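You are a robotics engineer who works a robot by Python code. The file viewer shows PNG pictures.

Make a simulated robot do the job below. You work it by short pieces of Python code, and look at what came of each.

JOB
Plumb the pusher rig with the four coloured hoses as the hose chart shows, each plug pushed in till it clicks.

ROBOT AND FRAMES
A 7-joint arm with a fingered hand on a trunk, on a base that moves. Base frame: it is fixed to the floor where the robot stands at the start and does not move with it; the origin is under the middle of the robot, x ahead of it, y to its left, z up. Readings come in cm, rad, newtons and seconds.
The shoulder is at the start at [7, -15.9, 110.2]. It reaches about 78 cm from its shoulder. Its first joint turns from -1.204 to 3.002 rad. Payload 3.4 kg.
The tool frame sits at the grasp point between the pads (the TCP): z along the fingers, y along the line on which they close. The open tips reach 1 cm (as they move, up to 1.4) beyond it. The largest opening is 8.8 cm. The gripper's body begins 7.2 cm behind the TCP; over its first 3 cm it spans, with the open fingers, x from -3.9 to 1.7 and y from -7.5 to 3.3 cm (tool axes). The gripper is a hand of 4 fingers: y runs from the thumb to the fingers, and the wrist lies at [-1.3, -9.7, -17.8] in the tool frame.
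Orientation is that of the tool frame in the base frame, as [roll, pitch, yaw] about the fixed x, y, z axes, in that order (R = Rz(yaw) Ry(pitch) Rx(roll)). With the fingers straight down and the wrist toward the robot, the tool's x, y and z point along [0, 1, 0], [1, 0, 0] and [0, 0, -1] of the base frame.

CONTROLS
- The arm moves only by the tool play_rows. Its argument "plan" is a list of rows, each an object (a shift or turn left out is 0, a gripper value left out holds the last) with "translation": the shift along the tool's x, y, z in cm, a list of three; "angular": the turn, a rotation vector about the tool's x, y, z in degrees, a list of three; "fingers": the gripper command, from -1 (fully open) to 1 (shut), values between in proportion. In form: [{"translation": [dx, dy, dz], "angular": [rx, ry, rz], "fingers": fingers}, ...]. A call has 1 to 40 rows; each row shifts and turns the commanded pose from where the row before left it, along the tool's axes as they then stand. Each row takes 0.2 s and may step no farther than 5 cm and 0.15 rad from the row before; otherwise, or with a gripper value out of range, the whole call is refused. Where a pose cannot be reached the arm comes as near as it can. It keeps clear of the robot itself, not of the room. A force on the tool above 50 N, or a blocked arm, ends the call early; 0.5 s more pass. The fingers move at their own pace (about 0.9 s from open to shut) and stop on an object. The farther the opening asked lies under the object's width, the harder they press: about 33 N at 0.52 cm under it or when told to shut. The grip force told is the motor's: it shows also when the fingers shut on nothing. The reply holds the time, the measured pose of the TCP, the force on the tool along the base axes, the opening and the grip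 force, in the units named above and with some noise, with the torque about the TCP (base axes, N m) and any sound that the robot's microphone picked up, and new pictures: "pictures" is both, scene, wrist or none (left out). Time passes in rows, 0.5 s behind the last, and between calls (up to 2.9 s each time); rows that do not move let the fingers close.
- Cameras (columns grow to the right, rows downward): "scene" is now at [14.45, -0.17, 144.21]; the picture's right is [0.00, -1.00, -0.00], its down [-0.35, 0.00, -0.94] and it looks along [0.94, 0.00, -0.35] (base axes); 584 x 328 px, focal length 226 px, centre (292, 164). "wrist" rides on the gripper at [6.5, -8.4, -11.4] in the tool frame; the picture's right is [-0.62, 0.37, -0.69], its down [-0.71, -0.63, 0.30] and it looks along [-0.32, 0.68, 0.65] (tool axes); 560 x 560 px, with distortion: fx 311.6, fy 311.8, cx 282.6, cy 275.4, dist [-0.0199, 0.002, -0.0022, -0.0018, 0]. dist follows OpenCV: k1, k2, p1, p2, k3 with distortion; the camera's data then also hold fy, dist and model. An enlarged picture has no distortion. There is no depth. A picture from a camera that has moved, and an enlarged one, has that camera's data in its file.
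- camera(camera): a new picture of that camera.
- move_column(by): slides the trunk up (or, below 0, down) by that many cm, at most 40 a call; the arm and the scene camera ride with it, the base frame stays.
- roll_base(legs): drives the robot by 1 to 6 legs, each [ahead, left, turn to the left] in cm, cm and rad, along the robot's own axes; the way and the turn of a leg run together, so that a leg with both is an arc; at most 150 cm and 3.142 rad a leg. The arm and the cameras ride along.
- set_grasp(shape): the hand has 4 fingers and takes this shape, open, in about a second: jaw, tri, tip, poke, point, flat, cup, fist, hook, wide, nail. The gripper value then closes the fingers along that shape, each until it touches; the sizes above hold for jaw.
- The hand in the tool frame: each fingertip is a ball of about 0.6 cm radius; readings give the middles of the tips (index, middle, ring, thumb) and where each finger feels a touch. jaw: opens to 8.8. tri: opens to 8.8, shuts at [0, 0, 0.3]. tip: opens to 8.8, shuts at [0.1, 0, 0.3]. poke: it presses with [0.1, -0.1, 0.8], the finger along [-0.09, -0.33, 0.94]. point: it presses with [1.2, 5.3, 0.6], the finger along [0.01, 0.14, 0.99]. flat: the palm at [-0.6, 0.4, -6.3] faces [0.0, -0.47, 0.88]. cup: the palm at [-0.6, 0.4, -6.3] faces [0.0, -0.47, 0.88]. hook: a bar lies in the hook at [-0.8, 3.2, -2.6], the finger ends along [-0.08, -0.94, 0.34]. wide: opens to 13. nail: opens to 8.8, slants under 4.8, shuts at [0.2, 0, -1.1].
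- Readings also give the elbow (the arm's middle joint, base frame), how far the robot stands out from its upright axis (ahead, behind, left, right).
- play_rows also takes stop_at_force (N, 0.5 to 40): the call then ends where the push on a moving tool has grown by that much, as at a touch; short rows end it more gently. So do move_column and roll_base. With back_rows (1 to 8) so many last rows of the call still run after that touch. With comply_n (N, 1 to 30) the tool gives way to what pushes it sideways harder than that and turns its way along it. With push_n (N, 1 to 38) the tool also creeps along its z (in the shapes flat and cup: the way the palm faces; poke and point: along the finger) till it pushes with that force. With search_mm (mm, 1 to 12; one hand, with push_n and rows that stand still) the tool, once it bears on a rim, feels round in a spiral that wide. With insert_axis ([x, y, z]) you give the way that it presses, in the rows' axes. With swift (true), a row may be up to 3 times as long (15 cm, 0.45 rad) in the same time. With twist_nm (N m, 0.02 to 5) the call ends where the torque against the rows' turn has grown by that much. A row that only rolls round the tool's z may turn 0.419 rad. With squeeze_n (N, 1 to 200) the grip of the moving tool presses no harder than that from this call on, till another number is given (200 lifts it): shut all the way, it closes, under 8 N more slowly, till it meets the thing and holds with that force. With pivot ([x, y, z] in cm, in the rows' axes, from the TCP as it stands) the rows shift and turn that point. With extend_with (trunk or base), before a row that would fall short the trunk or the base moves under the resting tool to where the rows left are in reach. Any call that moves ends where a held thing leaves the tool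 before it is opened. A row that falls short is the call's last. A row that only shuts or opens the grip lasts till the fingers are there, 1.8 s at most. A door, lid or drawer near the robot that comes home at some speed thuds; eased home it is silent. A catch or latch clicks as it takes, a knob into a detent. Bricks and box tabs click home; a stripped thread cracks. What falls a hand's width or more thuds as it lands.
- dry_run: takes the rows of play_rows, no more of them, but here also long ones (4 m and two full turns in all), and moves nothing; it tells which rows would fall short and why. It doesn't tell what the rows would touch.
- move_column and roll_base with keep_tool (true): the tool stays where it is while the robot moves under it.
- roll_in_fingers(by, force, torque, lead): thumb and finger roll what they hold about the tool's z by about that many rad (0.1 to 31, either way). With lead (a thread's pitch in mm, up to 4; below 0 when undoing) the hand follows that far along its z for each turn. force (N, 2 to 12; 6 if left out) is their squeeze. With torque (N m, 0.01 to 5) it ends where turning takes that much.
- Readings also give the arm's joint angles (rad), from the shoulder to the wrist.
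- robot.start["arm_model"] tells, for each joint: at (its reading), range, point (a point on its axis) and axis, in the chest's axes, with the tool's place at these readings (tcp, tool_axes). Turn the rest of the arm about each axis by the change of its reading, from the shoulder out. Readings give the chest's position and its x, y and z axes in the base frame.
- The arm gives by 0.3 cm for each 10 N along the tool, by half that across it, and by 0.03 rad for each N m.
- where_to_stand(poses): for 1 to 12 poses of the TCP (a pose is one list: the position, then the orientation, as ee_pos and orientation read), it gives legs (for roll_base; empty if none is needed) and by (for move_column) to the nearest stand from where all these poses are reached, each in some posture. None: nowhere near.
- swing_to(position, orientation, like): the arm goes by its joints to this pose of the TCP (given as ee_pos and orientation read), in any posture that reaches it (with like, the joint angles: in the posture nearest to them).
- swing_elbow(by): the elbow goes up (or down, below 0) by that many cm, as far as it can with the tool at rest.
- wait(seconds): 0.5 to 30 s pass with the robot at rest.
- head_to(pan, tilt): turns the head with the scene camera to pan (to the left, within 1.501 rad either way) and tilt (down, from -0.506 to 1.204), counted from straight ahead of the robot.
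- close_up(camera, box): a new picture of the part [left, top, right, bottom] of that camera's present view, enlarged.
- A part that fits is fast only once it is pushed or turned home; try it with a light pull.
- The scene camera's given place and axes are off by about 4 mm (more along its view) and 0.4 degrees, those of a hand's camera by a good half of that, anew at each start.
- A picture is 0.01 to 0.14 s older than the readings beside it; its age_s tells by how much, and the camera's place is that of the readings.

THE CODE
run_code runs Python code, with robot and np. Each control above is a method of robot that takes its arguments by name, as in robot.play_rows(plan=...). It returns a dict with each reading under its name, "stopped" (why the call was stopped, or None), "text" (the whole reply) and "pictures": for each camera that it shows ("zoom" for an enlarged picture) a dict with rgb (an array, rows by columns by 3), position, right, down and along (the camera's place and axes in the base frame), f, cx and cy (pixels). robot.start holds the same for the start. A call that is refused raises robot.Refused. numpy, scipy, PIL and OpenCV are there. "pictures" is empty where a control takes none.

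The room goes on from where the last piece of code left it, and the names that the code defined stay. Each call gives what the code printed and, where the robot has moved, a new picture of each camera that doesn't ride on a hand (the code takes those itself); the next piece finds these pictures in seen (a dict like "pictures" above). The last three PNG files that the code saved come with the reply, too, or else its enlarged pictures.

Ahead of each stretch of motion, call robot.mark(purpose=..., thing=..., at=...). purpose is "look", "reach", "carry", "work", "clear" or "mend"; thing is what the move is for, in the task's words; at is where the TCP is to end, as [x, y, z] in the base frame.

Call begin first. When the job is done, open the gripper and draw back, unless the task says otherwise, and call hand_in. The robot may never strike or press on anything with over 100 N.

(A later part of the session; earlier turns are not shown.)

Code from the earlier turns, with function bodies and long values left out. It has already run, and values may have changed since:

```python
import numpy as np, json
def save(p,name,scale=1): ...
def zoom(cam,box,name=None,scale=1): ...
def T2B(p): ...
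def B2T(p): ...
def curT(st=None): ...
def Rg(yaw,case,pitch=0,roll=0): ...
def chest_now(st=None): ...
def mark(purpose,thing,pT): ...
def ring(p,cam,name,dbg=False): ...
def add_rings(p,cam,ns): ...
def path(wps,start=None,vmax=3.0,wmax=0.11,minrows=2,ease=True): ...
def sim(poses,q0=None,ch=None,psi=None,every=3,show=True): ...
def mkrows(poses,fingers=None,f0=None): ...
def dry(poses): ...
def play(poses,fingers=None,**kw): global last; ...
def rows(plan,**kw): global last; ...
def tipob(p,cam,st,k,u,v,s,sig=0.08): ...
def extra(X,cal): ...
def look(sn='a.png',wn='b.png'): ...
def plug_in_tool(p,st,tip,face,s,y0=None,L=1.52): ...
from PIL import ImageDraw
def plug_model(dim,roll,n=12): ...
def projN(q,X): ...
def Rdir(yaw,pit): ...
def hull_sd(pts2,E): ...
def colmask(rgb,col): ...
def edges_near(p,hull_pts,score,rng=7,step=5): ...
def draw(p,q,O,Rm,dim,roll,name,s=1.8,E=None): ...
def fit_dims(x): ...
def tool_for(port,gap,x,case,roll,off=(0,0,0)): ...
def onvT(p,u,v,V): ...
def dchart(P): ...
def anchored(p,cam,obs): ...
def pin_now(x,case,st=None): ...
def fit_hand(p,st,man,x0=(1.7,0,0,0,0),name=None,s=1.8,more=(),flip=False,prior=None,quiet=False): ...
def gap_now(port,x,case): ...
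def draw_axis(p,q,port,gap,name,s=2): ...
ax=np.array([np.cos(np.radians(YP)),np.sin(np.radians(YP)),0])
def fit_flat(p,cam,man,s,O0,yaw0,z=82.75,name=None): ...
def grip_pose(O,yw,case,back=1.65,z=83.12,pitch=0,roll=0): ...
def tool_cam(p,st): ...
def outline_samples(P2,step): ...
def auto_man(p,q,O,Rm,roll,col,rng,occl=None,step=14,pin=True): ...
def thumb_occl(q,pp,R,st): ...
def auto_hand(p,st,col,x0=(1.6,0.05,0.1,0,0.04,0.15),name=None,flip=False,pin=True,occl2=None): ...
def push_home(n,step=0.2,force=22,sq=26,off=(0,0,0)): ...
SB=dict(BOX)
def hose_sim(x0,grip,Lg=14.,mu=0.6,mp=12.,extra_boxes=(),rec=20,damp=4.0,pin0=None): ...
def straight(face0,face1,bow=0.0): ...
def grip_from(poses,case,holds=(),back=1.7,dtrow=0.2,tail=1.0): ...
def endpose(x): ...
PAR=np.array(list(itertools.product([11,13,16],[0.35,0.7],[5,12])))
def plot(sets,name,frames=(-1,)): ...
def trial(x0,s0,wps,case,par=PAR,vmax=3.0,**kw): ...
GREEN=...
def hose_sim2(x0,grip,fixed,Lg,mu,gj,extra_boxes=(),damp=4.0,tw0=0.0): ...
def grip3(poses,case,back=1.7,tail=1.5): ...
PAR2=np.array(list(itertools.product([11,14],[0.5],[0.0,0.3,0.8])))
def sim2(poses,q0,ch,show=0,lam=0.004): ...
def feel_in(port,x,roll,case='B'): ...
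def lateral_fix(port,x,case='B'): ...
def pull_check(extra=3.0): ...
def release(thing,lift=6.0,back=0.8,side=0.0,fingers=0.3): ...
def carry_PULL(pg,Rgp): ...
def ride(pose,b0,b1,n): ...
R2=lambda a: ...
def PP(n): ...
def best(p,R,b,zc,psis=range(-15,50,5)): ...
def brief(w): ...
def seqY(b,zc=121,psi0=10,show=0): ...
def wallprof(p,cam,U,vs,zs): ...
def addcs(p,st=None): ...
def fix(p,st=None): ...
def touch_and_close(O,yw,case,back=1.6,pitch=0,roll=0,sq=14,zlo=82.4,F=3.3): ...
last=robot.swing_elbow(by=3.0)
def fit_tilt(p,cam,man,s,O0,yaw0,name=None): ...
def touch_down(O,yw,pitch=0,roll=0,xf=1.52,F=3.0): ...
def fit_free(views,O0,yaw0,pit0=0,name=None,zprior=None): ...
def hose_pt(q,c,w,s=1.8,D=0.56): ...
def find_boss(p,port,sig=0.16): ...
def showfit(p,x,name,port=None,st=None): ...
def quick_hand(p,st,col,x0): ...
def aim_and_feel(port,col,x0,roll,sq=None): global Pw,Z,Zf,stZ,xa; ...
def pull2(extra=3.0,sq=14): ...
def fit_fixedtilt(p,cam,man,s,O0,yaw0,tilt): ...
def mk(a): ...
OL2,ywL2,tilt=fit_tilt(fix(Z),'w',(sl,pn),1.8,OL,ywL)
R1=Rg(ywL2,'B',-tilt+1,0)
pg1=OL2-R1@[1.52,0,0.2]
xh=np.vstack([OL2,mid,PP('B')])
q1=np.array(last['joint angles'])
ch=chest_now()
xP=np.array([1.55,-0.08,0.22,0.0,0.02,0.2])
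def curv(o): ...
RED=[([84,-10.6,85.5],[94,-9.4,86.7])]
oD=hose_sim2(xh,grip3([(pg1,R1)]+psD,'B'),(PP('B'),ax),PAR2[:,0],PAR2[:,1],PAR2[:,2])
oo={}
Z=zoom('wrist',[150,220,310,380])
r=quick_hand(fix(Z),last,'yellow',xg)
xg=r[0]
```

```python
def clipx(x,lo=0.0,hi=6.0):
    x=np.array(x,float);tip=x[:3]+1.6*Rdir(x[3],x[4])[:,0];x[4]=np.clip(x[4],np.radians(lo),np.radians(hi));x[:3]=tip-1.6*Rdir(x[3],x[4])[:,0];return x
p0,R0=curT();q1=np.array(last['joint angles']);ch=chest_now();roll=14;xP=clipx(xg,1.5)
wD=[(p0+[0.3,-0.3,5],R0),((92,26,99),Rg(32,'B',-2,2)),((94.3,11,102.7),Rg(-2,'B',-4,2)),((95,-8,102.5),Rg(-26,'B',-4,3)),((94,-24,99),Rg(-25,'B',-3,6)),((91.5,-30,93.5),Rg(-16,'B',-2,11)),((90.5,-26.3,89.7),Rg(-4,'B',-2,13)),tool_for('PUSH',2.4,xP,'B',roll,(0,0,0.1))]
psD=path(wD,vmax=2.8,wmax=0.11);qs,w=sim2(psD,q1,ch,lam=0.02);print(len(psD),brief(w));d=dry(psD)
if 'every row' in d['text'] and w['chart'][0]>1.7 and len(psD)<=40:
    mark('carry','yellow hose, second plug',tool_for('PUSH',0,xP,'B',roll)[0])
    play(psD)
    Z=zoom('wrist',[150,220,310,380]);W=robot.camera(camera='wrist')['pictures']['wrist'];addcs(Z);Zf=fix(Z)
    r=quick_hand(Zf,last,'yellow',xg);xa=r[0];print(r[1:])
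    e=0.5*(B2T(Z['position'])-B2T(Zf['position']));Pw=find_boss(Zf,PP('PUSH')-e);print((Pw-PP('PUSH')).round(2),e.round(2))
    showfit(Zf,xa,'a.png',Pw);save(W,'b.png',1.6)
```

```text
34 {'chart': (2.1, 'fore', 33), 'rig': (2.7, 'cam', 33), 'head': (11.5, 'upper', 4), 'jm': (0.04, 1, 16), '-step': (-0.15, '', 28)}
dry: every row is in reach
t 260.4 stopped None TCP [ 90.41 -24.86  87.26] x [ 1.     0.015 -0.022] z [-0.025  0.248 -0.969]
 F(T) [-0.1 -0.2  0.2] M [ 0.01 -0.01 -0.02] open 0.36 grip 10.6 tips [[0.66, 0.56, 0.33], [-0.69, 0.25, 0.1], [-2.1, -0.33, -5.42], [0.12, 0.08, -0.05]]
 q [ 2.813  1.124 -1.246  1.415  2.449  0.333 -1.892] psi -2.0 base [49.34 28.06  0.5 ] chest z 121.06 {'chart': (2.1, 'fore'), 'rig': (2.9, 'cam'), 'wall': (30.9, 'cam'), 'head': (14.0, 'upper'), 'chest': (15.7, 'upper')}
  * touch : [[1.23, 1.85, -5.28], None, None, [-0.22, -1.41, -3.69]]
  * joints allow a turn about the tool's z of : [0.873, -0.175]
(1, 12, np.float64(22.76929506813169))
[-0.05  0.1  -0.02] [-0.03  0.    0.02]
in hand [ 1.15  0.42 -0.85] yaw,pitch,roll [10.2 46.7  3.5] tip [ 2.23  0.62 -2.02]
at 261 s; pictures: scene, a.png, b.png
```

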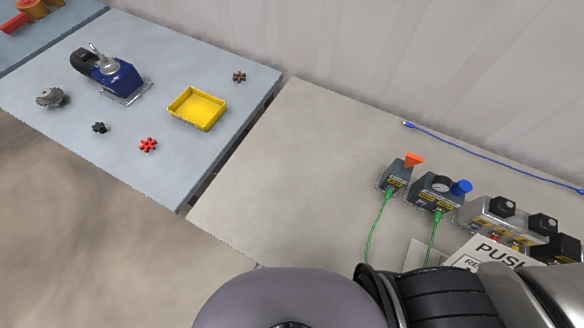

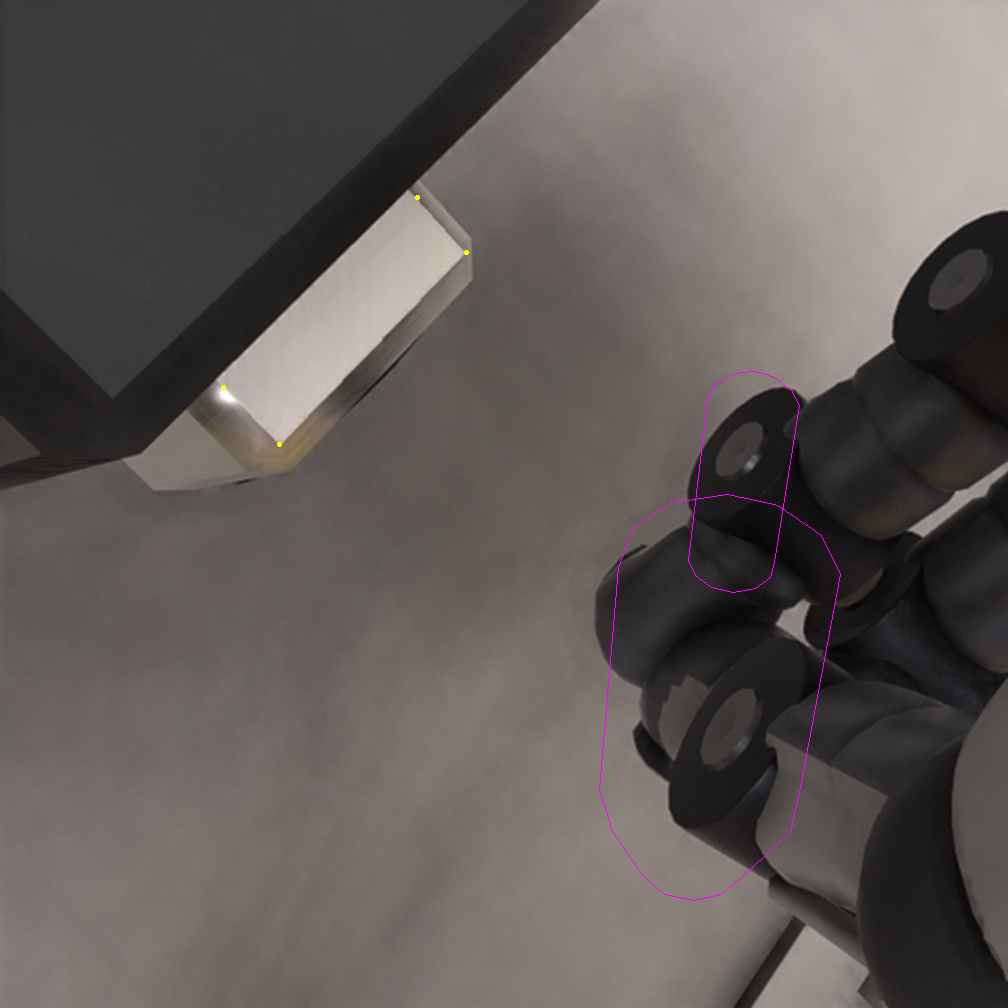

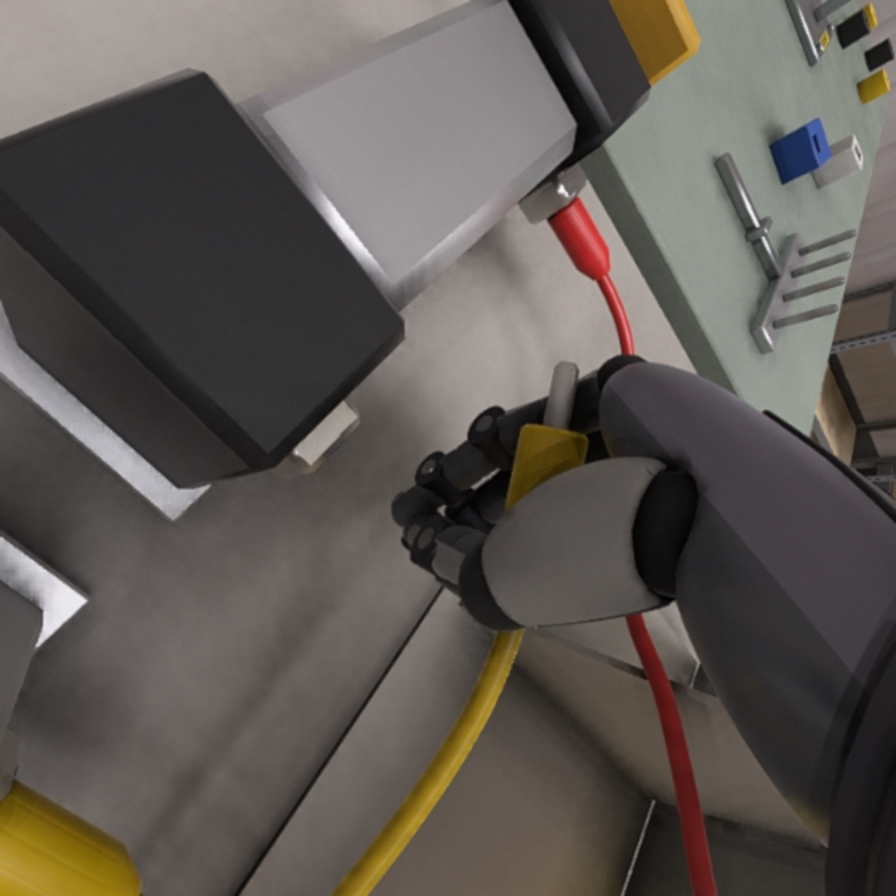

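```python
import inspect
print(last['text'])
r=robot.camera(camera='wrist'); 
from PIL import Image
Image.fromarray(r['pictures']['wrist']['rgb']).resize((1120,1120)).save('w.png')
r=robot.camera(camera='scene')
Image.fromarray(r['pictures']['scene']['rgb']).resize((1752,984)).save('s.png')
```

```text
time_s: 260.4
ee_pos: [92.42, -15.84, 87.26]
orientation: [-2.891, 0.022, 0.114]
ft_force: [-0.1, -0.2, 0.2]
moment: [0.01, -0.01, -0.02]
opening: 0.36
grip_force: 10.6
shape: tri
fingertips: [[0.66, 0.56, 0.33], [-0.69, 0.25, 0.1], [-2.1, -0.33, -5.42], [0.12, 0.08, -0.05]]
touch: [[1.23, 1.85, -5.28], -, -, [-0.22, -1.41, -3.69]]
joint angles: [2.813, 1.124, -1.246, 1.415, 2.449, 0.333, -1.892]
elbow: [79.29, 3.34, 130.28]
joints allow a turn about the tool's z of: [0.873, -0.175]
trunk travel left (down, up): [-83.4, 0.6]
robot x, y, heading: [46.34, 32.78, 0.595]
stands out: [25.7, 24.8, 26.4, 70.7]
chest position: [46.67, 32.04, 121.06]
chest axes: [[0.8289, 0.5594, 0.0003], [-0.5594, 0.8289, 0.0022], [0.001, -0.002, 1.0]]
head pan, tilt: [0.0, 1.1]
at 261 s; pictures: w.png, s.png
```

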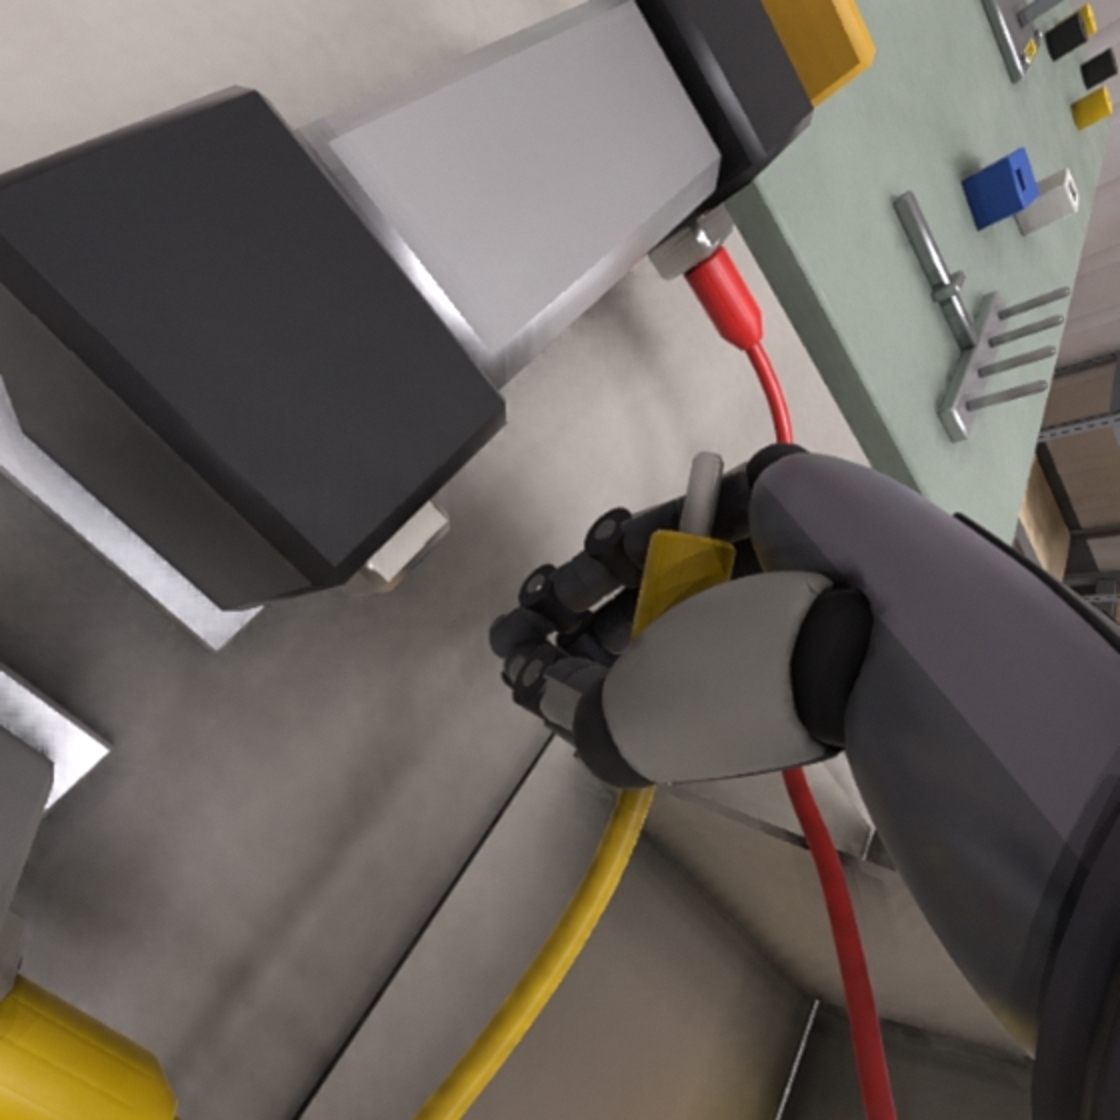

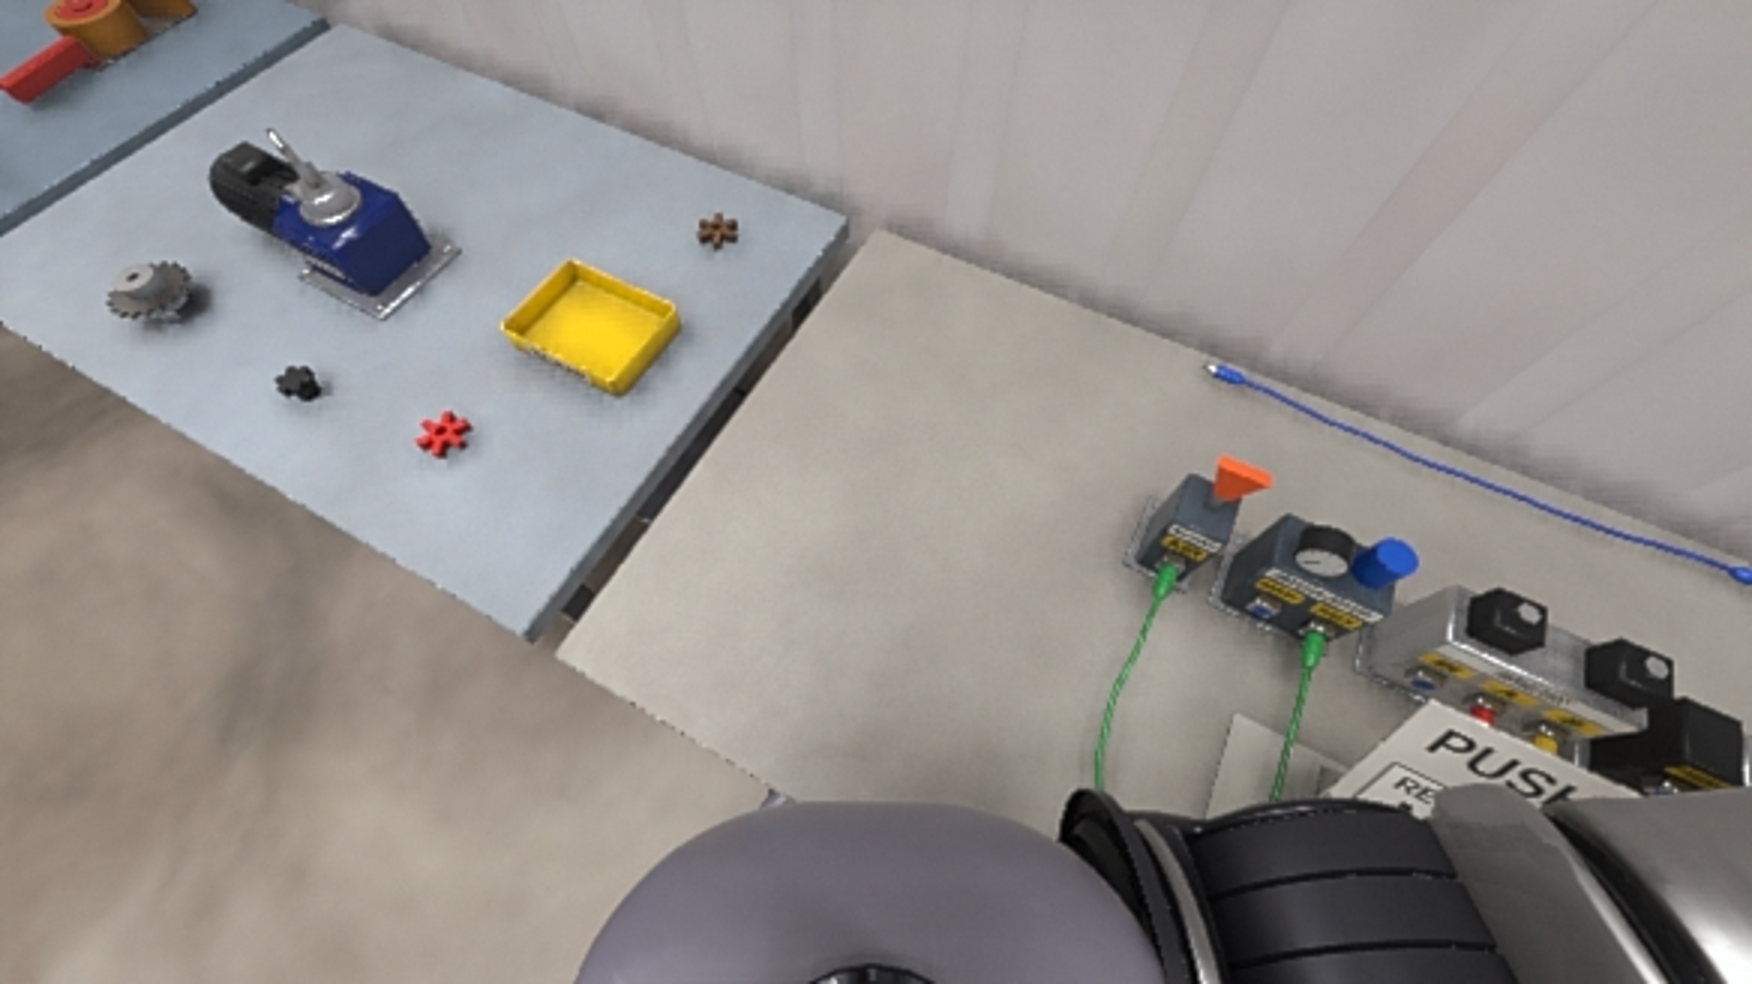

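```python
import dis
names=[k for k,v in globals().items() if callable(v) and getattr(v,'__module__',None) in (None,'__main__','builtins') and hasattr(v,'__code__')]
print(names)
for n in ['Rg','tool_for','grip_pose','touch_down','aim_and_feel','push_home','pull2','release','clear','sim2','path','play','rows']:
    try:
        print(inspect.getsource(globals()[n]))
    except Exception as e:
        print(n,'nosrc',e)
print(curT())
print(GREEN)
print(PAR)
```

```text
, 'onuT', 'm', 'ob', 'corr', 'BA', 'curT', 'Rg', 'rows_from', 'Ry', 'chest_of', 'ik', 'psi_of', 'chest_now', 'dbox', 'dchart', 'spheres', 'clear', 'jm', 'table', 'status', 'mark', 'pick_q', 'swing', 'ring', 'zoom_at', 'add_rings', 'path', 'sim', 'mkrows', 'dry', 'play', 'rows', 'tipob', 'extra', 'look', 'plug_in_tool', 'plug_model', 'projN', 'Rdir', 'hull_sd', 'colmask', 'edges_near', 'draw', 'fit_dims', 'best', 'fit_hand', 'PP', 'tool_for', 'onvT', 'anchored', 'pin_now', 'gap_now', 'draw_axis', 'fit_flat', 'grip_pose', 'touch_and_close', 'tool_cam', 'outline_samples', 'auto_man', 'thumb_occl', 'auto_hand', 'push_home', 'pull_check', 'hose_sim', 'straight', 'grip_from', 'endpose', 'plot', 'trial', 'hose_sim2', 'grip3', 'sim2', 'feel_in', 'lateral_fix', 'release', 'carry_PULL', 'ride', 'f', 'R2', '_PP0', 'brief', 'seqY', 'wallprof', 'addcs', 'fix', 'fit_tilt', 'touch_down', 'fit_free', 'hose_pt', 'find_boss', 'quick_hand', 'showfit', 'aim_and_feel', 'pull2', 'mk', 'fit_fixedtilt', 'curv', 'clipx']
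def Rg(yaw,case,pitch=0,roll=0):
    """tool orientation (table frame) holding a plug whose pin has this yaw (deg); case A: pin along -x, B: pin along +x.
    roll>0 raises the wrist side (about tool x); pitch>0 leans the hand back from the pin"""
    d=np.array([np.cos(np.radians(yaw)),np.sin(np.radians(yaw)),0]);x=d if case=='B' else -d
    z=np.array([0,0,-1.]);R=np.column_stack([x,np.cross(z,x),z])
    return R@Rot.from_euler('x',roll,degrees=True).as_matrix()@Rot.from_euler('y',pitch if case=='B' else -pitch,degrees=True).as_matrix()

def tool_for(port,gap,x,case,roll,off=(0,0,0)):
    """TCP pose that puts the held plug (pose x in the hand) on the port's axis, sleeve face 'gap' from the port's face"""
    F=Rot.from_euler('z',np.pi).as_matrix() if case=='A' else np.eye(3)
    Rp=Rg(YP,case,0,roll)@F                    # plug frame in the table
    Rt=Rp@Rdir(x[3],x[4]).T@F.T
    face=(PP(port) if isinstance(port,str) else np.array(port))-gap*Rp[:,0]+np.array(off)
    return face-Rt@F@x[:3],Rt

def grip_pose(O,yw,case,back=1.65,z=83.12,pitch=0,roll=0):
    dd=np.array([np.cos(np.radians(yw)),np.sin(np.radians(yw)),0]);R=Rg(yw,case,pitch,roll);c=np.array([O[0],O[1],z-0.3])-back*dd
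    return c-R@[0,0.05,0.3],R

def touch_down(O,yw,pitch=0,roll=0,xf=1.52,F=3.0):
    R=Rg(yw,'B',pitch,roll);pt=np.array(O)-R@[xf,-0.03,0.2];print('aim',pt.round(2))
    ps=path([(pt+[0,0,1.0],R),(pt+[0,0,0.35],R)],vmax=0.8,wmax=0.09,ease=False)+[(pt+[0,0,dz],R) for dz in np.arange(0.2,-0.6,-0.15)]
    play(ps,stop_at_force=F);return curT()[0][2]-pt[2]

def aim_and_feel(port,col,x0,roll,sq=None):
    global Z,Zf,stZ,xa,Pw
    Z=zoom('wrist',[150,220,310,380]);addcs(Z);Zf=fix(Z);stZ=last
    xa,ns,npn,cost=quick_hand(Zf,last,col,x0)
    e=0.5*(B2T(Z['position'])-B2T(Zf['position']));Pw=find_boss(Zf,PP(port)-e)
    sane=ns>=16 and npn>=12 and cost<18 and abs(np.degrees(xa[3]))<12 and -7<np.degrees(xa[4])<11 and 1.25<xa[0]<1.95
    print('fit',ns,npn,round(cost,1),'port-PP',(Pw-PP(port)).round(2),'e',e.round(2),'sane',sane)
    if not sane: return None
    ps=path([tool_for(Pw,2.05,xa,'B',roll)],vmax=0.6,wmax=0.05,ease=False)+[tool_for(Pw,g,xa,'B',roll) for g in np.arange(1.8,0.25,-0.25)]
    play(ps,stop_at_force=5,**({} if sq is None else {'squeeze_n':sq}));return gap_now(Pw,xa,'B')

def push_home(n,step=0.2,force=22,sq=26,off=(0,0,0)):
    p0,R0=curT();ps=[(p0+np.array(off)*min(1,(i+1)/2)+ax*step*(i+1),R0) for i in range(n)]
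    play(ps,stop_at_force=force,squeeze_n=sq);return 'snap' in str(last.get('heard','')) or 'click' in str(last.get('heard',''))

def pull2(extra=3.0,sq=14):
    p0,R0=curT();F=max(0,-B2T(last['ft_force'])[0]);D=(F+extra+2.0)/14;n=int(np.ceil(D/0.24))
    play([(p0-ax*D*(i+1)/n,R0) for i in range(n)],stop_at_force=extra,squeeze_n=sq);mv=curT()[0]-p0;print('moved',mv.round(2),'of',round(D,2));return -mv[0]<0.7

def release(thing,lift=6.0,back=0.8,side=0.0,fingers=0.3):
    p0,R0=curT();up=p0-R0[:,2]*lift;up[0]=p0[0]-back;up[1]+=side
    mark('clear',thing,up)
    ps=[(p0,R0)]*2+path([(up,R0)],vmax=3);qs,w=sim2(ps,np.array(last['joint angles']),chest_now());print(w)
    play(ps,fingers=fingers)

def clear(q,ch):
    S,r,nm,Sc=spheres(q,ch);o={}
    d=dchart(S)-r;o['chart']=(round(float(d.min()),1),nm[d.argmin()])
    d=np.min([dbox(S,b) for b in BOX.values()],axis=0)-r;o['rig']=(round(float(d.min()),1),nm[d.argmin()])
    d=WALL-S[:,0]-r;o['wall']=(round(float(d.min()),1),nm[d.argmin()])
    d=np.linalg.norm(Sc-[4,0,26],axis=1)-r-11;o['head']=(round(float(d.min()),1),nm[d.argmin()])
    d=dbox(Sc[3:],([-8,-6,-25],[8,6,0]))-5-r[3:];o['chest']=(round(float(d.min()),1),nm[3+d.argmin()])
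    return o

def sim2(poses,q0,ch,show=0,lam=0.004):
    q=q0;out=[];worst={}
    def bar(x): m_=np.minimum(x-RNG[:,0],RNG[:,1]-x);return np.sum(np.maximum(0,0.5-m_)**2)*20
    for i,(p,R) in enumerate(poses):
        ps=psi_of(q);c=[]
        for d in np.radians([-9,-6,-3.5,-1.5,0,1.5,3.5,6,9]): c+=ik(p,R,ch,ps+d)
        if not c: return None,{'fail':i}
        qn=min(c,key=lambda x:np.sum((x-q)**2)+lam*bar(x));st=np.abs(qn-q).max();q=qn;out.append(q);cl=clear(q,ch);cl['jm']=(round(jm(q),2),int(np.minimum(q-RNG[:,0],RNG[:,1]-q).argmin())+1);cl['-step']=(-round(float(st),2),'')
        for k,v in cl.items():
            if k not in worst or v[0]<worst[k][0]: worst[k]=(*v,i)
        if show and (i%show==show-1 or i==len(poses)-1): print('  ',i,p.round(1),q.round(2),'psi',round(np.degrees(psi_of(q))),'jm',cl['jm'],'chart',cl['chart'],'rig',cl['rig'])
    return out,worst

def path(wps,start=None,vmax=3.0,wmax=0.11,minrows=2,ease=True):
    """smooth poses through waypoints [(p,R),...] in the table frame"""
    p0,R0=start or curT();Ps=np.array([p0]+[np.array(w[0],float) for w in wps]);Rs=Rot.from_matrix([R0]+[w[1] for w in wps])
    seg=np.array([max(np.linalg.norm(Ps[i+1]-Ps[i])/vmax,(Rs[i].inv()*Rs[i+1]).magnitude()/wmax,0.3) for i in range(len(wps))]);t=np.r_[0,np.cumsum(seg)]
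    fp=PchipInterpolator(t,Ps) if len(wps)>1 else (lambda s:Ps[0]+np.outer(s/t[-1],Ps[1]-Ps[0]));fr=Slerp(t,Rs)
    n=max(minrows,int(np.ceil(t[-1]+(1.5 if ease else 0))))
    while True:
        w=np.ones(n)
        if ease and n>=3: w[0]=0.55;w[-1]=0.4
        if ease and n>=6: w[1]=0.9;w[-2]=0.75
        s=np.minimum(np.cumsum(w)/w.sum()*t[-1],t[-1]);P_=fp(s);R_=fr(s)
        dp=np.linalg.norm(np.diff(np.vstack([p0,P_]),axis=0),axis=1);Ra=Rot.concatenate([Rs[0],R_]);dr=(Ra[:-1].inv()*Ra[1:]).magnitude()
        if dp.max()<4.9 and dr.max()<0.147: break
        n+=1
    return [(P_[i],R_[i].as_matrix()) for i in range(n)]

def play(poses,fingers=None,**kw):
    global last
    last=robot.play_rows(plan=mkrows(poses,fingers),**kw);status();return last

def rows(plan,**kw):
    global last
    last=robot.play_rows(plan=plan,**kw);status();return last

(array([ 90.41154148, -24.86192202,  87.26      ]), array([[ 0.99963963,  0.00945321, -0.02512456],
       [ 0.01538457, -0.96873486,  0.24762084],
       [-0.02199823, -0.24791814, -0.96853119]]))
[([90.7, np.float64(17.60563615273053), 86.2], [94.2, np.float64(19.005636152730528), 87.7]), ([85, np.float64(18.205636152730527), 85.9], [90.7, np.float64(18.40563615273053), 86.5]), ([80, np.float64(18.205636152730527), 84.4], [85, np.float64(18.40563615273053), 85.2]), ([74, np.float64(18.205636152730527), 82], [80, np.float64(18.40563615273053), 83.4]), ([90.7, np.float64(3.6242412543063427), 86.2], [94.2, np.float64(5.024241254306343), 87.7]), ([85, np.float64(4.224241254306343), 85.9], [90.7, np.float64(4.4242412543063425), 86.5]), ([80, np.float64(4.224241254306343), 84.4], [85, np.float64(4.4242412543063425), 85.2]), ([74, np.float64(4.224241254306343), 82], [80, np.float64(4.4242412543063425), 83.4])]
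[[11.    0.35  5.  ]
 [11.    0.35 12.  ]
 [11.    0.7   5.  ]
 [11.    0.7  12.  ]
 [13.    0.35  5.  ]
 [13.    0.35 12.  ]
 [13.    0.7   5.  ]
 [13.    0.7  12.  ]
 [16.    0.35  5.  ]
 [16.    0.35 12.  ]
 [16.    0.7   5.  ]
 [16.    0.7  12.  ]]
at 261 s; pictures: none, as the robot has not moved
```

```python
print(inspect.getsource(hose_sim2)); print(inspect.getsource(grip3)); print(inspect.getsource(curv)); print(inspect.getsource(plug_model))
print(SB); print(RED); print(wD); 
try:
    print(type(oD), np.shape(oD)); 
except Exception as e: print(e)
Z=zoom('wrist',[230,200,430,440],'a.png',1.6)
```

```text
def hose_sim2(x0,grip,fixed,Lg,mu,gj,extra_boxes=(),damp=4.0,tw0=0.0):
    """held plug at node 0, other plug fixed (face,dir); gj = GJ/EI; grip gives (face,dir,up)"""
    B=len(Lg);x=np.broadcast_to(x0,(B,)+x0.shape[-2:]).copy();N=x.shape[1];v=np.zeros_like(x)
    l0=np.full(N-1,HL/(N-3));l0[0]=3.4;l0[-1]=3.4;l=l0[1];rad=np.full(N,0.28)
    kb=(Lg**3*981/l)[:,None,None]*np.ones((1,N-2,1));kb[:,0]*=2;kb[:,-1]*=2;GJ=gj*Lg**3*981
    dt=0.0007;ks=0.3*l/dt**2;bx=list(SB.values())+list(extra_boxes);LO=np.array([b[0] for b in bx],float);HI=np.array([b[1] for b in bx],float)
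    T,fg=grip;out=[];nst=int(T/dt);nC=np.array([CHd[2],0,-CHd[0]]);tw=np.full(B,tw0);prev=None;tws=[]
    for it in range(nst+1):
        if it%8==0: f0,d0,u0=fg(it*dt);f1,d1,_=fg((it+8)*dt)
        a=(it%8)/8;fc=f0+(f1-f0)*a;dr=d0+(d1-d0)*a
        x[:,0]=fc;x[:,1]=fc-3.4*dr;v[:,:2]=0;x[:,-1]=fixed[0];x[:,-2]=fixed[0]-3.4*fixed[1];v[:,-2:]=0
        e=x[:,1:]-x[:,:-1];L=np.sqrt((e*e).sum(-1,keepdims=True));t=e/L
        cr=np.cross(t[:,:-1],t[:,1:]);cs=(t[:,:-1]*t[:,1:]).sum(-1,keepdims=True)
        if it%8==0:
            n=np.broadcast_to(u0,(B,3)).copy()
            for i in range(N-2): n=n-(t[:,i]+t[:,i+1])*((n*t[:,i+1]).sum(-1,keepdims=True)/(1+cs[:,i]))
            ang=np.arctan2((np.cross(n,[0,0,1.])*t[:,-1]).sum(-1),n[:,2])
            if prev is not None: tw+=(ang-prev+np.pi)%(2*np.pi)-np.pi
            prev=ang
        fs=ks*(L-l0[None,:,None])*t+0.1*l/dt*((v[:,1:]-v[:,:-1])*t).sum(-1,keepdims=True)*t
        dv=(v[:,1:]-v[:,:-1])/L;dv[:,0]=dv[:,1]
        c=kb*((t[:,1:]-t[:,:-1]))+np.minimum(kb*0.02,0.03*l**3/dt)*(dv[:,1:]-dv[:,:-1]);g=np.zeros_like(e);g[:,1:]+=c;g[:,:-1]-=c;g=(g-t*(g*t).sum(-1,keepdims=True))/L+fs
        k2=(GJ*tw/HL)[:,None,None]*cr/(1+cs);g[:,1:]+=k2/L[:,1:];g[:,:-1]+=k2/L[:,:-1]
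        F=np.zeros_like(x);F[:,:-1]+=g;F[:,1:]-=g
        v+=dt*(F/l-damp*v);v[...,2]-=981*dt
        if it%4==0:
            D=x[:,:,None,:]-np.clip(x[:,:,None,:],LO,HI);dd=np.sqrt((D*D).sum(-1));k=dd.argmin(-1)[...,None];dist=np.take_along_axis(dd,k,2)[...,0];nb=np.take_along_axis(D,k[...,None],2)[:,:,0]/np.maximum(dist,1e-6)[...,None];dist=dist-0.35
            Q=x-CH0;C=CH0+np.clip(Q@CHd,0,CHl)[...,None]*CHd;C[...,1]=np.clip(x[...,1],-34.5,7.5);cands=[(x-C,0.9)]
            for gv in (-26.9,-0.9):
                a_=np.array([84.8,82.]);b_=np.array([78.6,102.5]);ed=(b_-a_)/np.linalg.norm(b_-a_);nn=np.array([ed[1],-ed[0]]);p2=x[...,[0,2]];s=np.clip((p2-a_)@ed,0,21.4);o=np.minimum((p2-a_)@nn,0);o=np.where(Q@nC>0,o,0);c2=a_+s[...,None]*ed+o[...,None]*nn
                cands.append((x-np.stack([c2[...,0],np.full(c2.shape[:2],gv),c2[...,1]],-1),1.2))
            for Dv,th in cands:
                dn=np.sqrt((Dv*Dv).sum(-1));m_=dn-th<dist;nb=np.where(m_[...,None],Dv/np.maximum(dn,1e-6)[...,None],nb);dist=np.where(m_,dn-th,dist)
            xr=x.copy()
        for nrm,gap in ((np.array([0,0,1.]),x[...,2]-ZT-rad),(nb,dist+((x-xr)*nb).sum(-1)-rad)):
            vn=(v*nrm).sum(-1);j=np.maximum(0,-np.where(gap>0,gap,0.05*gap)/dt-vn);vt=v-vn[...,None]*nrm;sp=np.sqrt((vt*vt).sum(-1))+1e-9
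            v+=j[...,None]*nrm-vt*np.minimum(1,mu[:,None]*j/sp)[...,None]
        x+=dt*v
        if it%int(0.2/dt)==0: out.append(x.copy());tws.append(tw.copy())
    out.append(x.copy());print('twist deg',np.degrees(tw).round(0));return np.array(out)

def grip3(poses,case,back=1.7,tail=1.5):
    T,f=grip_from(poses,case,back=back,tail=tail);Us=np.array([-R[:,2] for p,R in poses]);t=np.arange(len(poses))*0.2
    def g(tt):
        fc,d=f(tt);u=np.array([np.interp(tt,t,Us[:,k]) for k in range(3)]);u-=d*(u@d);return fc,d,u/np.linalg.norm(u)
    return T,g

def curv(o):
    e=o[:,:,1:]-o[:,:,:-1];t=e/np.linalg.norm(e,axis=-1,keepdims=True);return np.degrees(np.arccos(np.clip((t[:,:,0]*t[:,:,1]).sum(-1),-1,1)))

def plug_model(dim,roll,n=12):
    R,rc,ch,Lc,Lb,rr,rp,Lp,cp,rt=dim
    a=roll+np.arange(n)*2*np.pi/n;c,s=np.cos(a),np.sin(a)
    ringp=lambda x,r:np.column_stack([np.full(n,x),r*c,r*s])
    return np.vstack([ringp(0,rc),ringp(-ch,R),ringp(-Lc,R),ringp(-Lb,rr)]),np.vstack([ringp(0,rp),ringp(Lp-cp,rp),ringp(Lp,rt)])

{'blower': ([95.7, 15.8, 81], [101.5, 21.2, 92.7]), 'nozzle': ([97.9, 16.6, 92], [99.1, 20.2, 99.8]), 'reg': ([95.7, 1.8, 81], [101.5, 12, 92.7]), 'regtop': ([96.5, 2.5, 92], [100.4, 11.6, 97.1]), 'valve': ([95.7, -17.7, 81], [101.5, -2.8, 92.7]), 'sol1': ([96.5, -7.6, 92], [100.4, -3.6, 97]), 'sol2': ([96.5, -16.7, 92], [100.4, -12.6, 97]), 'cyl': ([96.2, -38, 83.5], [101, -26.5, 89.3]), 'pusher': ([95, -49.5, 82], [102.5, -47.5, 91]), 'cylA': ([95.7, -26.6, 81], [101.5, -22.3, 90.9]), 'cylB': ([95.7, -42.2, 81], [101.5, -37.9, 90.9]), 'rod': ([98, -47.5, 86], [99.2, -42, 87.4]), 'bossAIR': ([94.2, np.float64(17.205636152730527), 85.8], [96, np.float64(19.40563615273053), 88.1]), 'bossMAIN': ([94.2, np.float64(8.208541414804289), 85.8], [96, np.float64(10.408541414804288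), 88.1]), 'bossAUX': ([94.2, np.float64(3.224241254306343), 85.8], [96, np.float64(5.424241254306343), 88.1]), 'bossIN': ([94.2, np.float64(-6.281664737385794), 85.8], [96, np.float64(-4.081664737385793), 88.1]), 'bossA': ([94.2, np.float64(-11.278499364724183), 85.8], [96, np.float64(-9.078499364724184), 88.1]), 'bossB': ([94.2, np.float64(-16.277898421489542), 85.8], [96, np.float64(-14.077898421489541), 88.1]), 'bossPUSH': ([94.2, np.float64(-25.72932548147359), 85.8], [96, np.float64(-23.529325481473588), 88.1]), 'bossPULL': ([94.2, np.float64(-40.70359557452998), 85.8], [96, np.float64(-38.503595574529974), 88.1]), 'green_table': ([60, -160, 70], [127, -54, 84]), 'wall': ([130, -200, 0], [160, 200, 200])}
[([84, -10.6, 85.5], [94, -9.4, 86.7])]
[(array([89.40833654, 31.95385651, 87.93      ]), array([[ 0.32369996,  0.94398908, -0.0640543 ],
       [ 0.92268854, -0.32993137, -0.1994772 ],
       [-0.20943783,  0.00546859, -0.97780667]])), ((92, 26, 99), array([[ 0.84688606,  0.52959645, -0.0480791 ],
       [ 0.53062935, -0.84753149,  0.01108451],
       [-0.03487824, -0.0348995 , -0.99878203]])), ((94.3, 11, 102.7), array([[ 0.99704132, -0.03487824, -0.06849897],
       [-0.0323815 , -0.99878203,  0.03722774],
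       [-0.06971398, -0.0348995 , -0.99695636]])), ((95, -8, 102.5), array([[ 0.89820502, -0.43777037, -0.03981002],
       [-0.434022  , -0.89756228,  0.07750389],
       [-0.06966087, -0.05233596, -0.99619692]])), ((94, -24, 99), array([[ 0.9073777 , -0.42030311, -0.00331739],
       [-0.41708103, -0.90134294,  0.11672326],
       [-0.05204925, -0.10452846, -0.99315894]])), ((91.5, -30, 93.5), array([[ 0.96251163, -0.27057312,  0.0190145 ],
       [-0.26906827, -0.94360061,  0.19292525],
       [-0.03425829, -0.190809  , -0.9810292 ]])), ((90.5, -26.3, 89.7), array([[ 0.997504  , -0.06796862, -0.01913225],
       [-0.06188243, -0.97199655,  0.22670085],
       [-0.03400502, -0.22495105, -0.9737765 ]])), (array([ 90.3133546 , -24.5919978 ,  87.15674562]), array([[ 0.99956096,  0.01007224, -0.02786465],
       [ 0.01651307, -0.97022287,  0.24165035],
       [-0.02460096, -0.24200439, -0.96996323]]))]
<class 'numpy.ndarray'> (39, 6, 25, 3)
at 261 s; pictures: a.png
```

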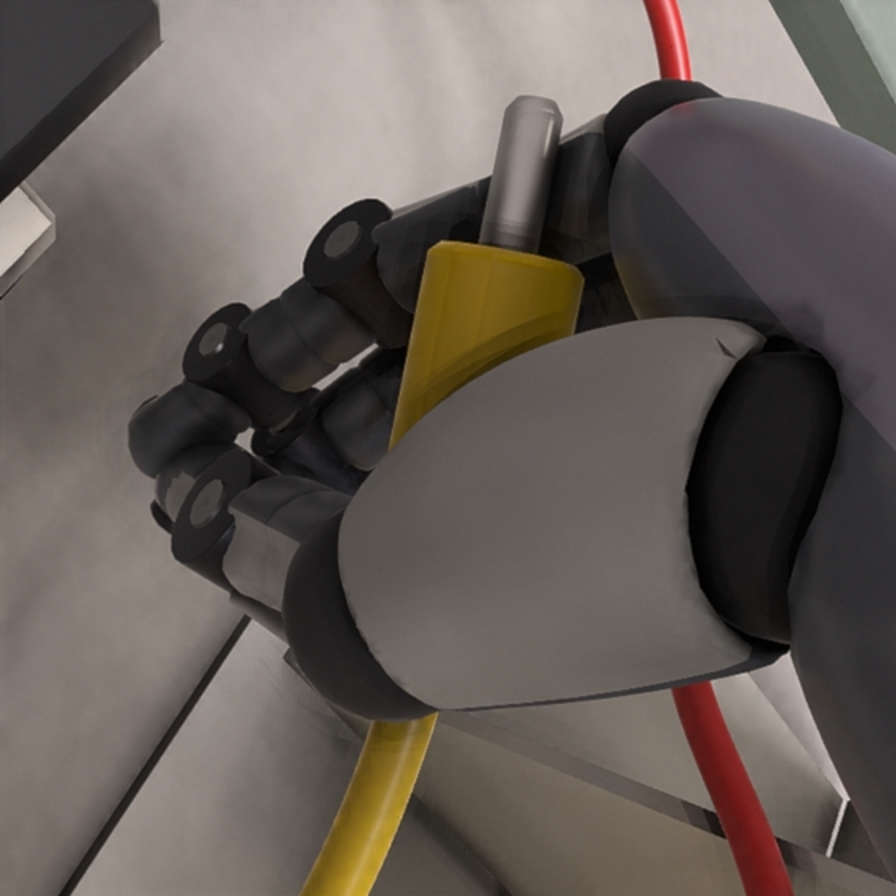

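```python
plot([oD[-1]],'a.png')
W=robot.camera(camera='wrist')['pictures']['wrist']
print(W.keys())
im=Image.fromarray(W['rgb']).resize((1120,1120));d=ImageDraw.Draw(im)
cols=['red','green','blue','orange','purple','cyan']
for k,x in enumerate(oD[-1]):
    uv=projN(W,x)*2
    dep=(np.array([T2B(p_) for p_ in x])-W['position'])@W['along']
    pts=[tuple(a) for a,b in zip(uv,dep) if b>2]
    d.line(pts,fill=cols[k],width=2)
im.save('b.png')
print(oD[-1][0].round(1).tolist())
print(oD[-1][4].round(1).tolist())
```

```text
dict_keys(['position', 'right', 'down', 'along', 'f', 'cx', 'cy', 'fy', 'dist', 'model', 'age_s', 'rgb'])
[[92.1, -24.7, 87.1], [88.7, -24.8, 87.1], [86.4, -24.9, 87.0], [84.0, -25.1, 86.5], [81.8, -25.3, 85.9], [79.5, -25.4, 85.3], [77.2, -25.4, 84.6], [75.0, -25.2, 83.9], [72.8, -24.5, 83.3], [70.8, -23.3, 82.9], [69.3, -21.6, 82.5], [68.5, -19.4, 82.3], [68.5, -17.0, 82.3], [69.4, -14.9, 82.3], [71.0, -13.1, 82.4], [73.1, -12.1, 82.6], [75.4, -11.6, 83.0], [77.7, -11.7, 83.6], [79.9, -12.2, 84.2], [82.1, -12.9, 84.9], [84.2, -13.7, 85.6], [86.3, -14.4, 86.2], [88.6, -15.0, 86.7], [90.9, -15.2, 86.9], [94.3, -15.2, 86.9]]
[[92.1, -24.7, 87.0], [88.7, -24.8, 87.1], [86.4, -24.7, 87.3], [84.1, -24.4, 87.8], [82.0, -23.8, 88.5], [80.0, -22.9, 89.4], [78.2, -21.6, 90.2], [76.7, -20.0, 91.0], [75.4, -18.1, 91.4], [74.3, -16.0, 91.5], [73.5, -13.9, 91.2], [72.9, -11.8, 90.3], [72.5, -10.0, 88.8], [72.5, -8.7, 86.9], [73.4, -8.3, 84.8], [74.9, -8.7, 83.1], [76.8, -9.8, 82.3], [78.7, -11.1, 82.3], [80.6, -12.4, 82.8], [82.5, -13.5, 83.7], [84.4, -14.3, 84.8], [86.4, -14.9, 85.8], [88.6, -15.1, 86.6], [90.9, -15.2, 86.9], [94.3, -15.2, 87.0]]
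at 261 s; pictures: a.png, b.png
```

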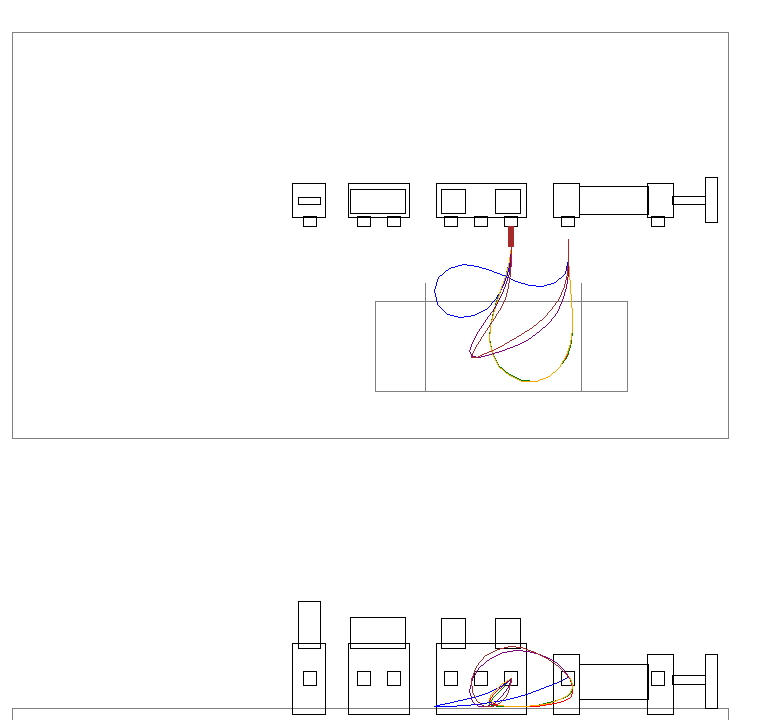

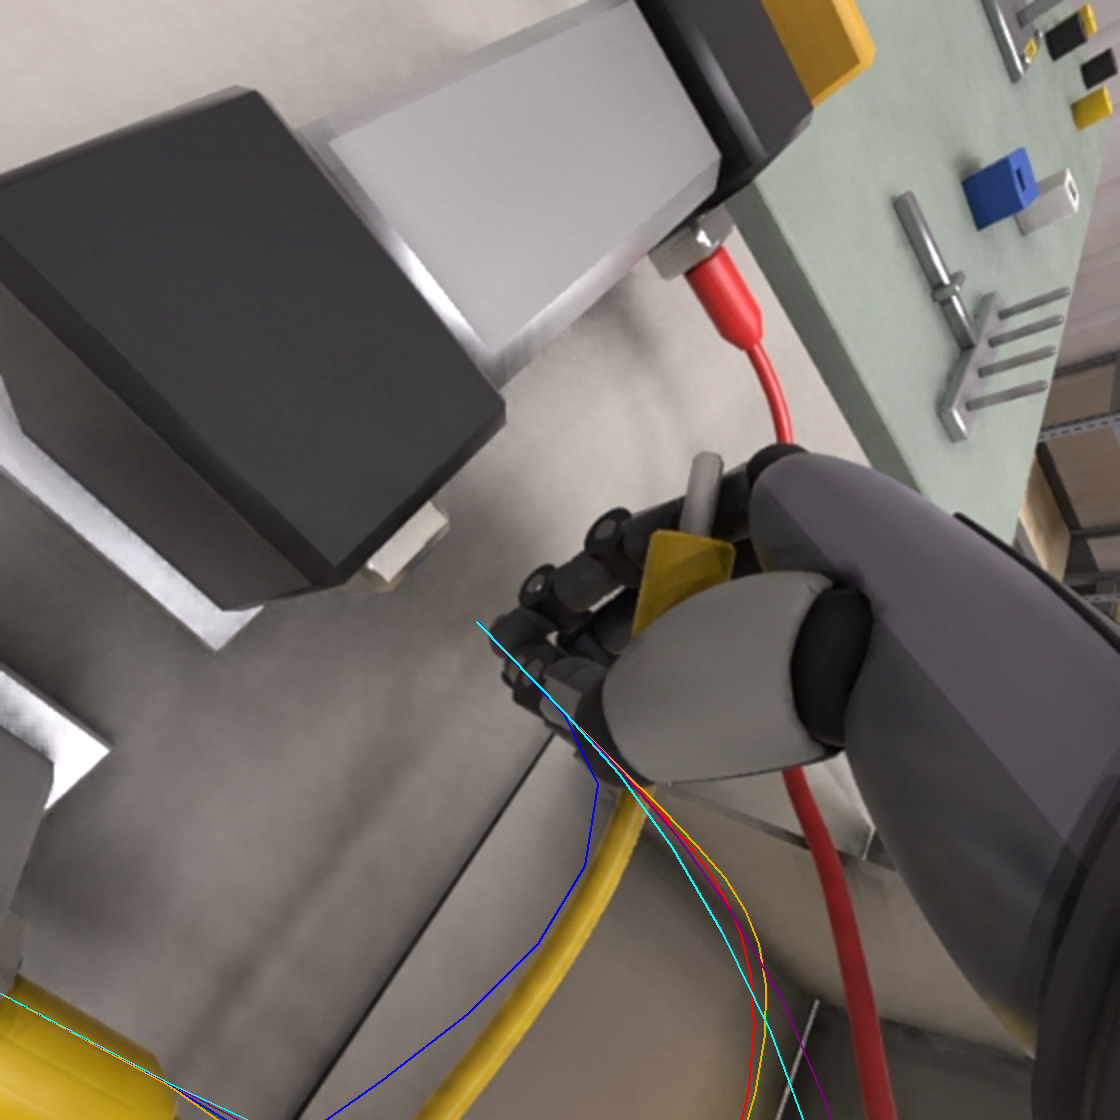

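```python
addcs(Z);Zc_=fix(Z);Zdraw=Z
sl=[(428,250),(420,300),(408,365),(394,435),(440,242),(470,242),(545,254),(570,261),(583,277),(579,305),(574,330)]
pn=[(481,230),(490,185),(500,135),(506,108),(520,97),(545,98),(561,115),(556,160),(548,205),(541,245)]
p0,R0=curT()
Oc,ywc,ptc=fit_free([(Zc_,(sl,pn),1.6)],p0+R0@np.array([1.8,1.3,-4.6]),-45,-10,name='a.png')
print('in tool',R0.T@(Oc-p0))
Wf=fix(W)
rgb=W['rgb'].astype(int)
im=Image.fromarray(W['rgb']).crop((180,360,480,560)).resize((1500,1000),Image.LANCZOS);im.save('b.png')
Zh=zoom('wrist',[190,360,390,560],'c.png',1.8)
```

```text
cost 2.9 face [ 91.83 -26.96  92.31] yaw -53.2 nose down -11.5 sd [0.05 0.09 0.09 1.04 1.24]
in tool [ 1.27430865  0.79608807 -5.45065131]
at 261 s; pictures: a.png, b.png, c.png
```

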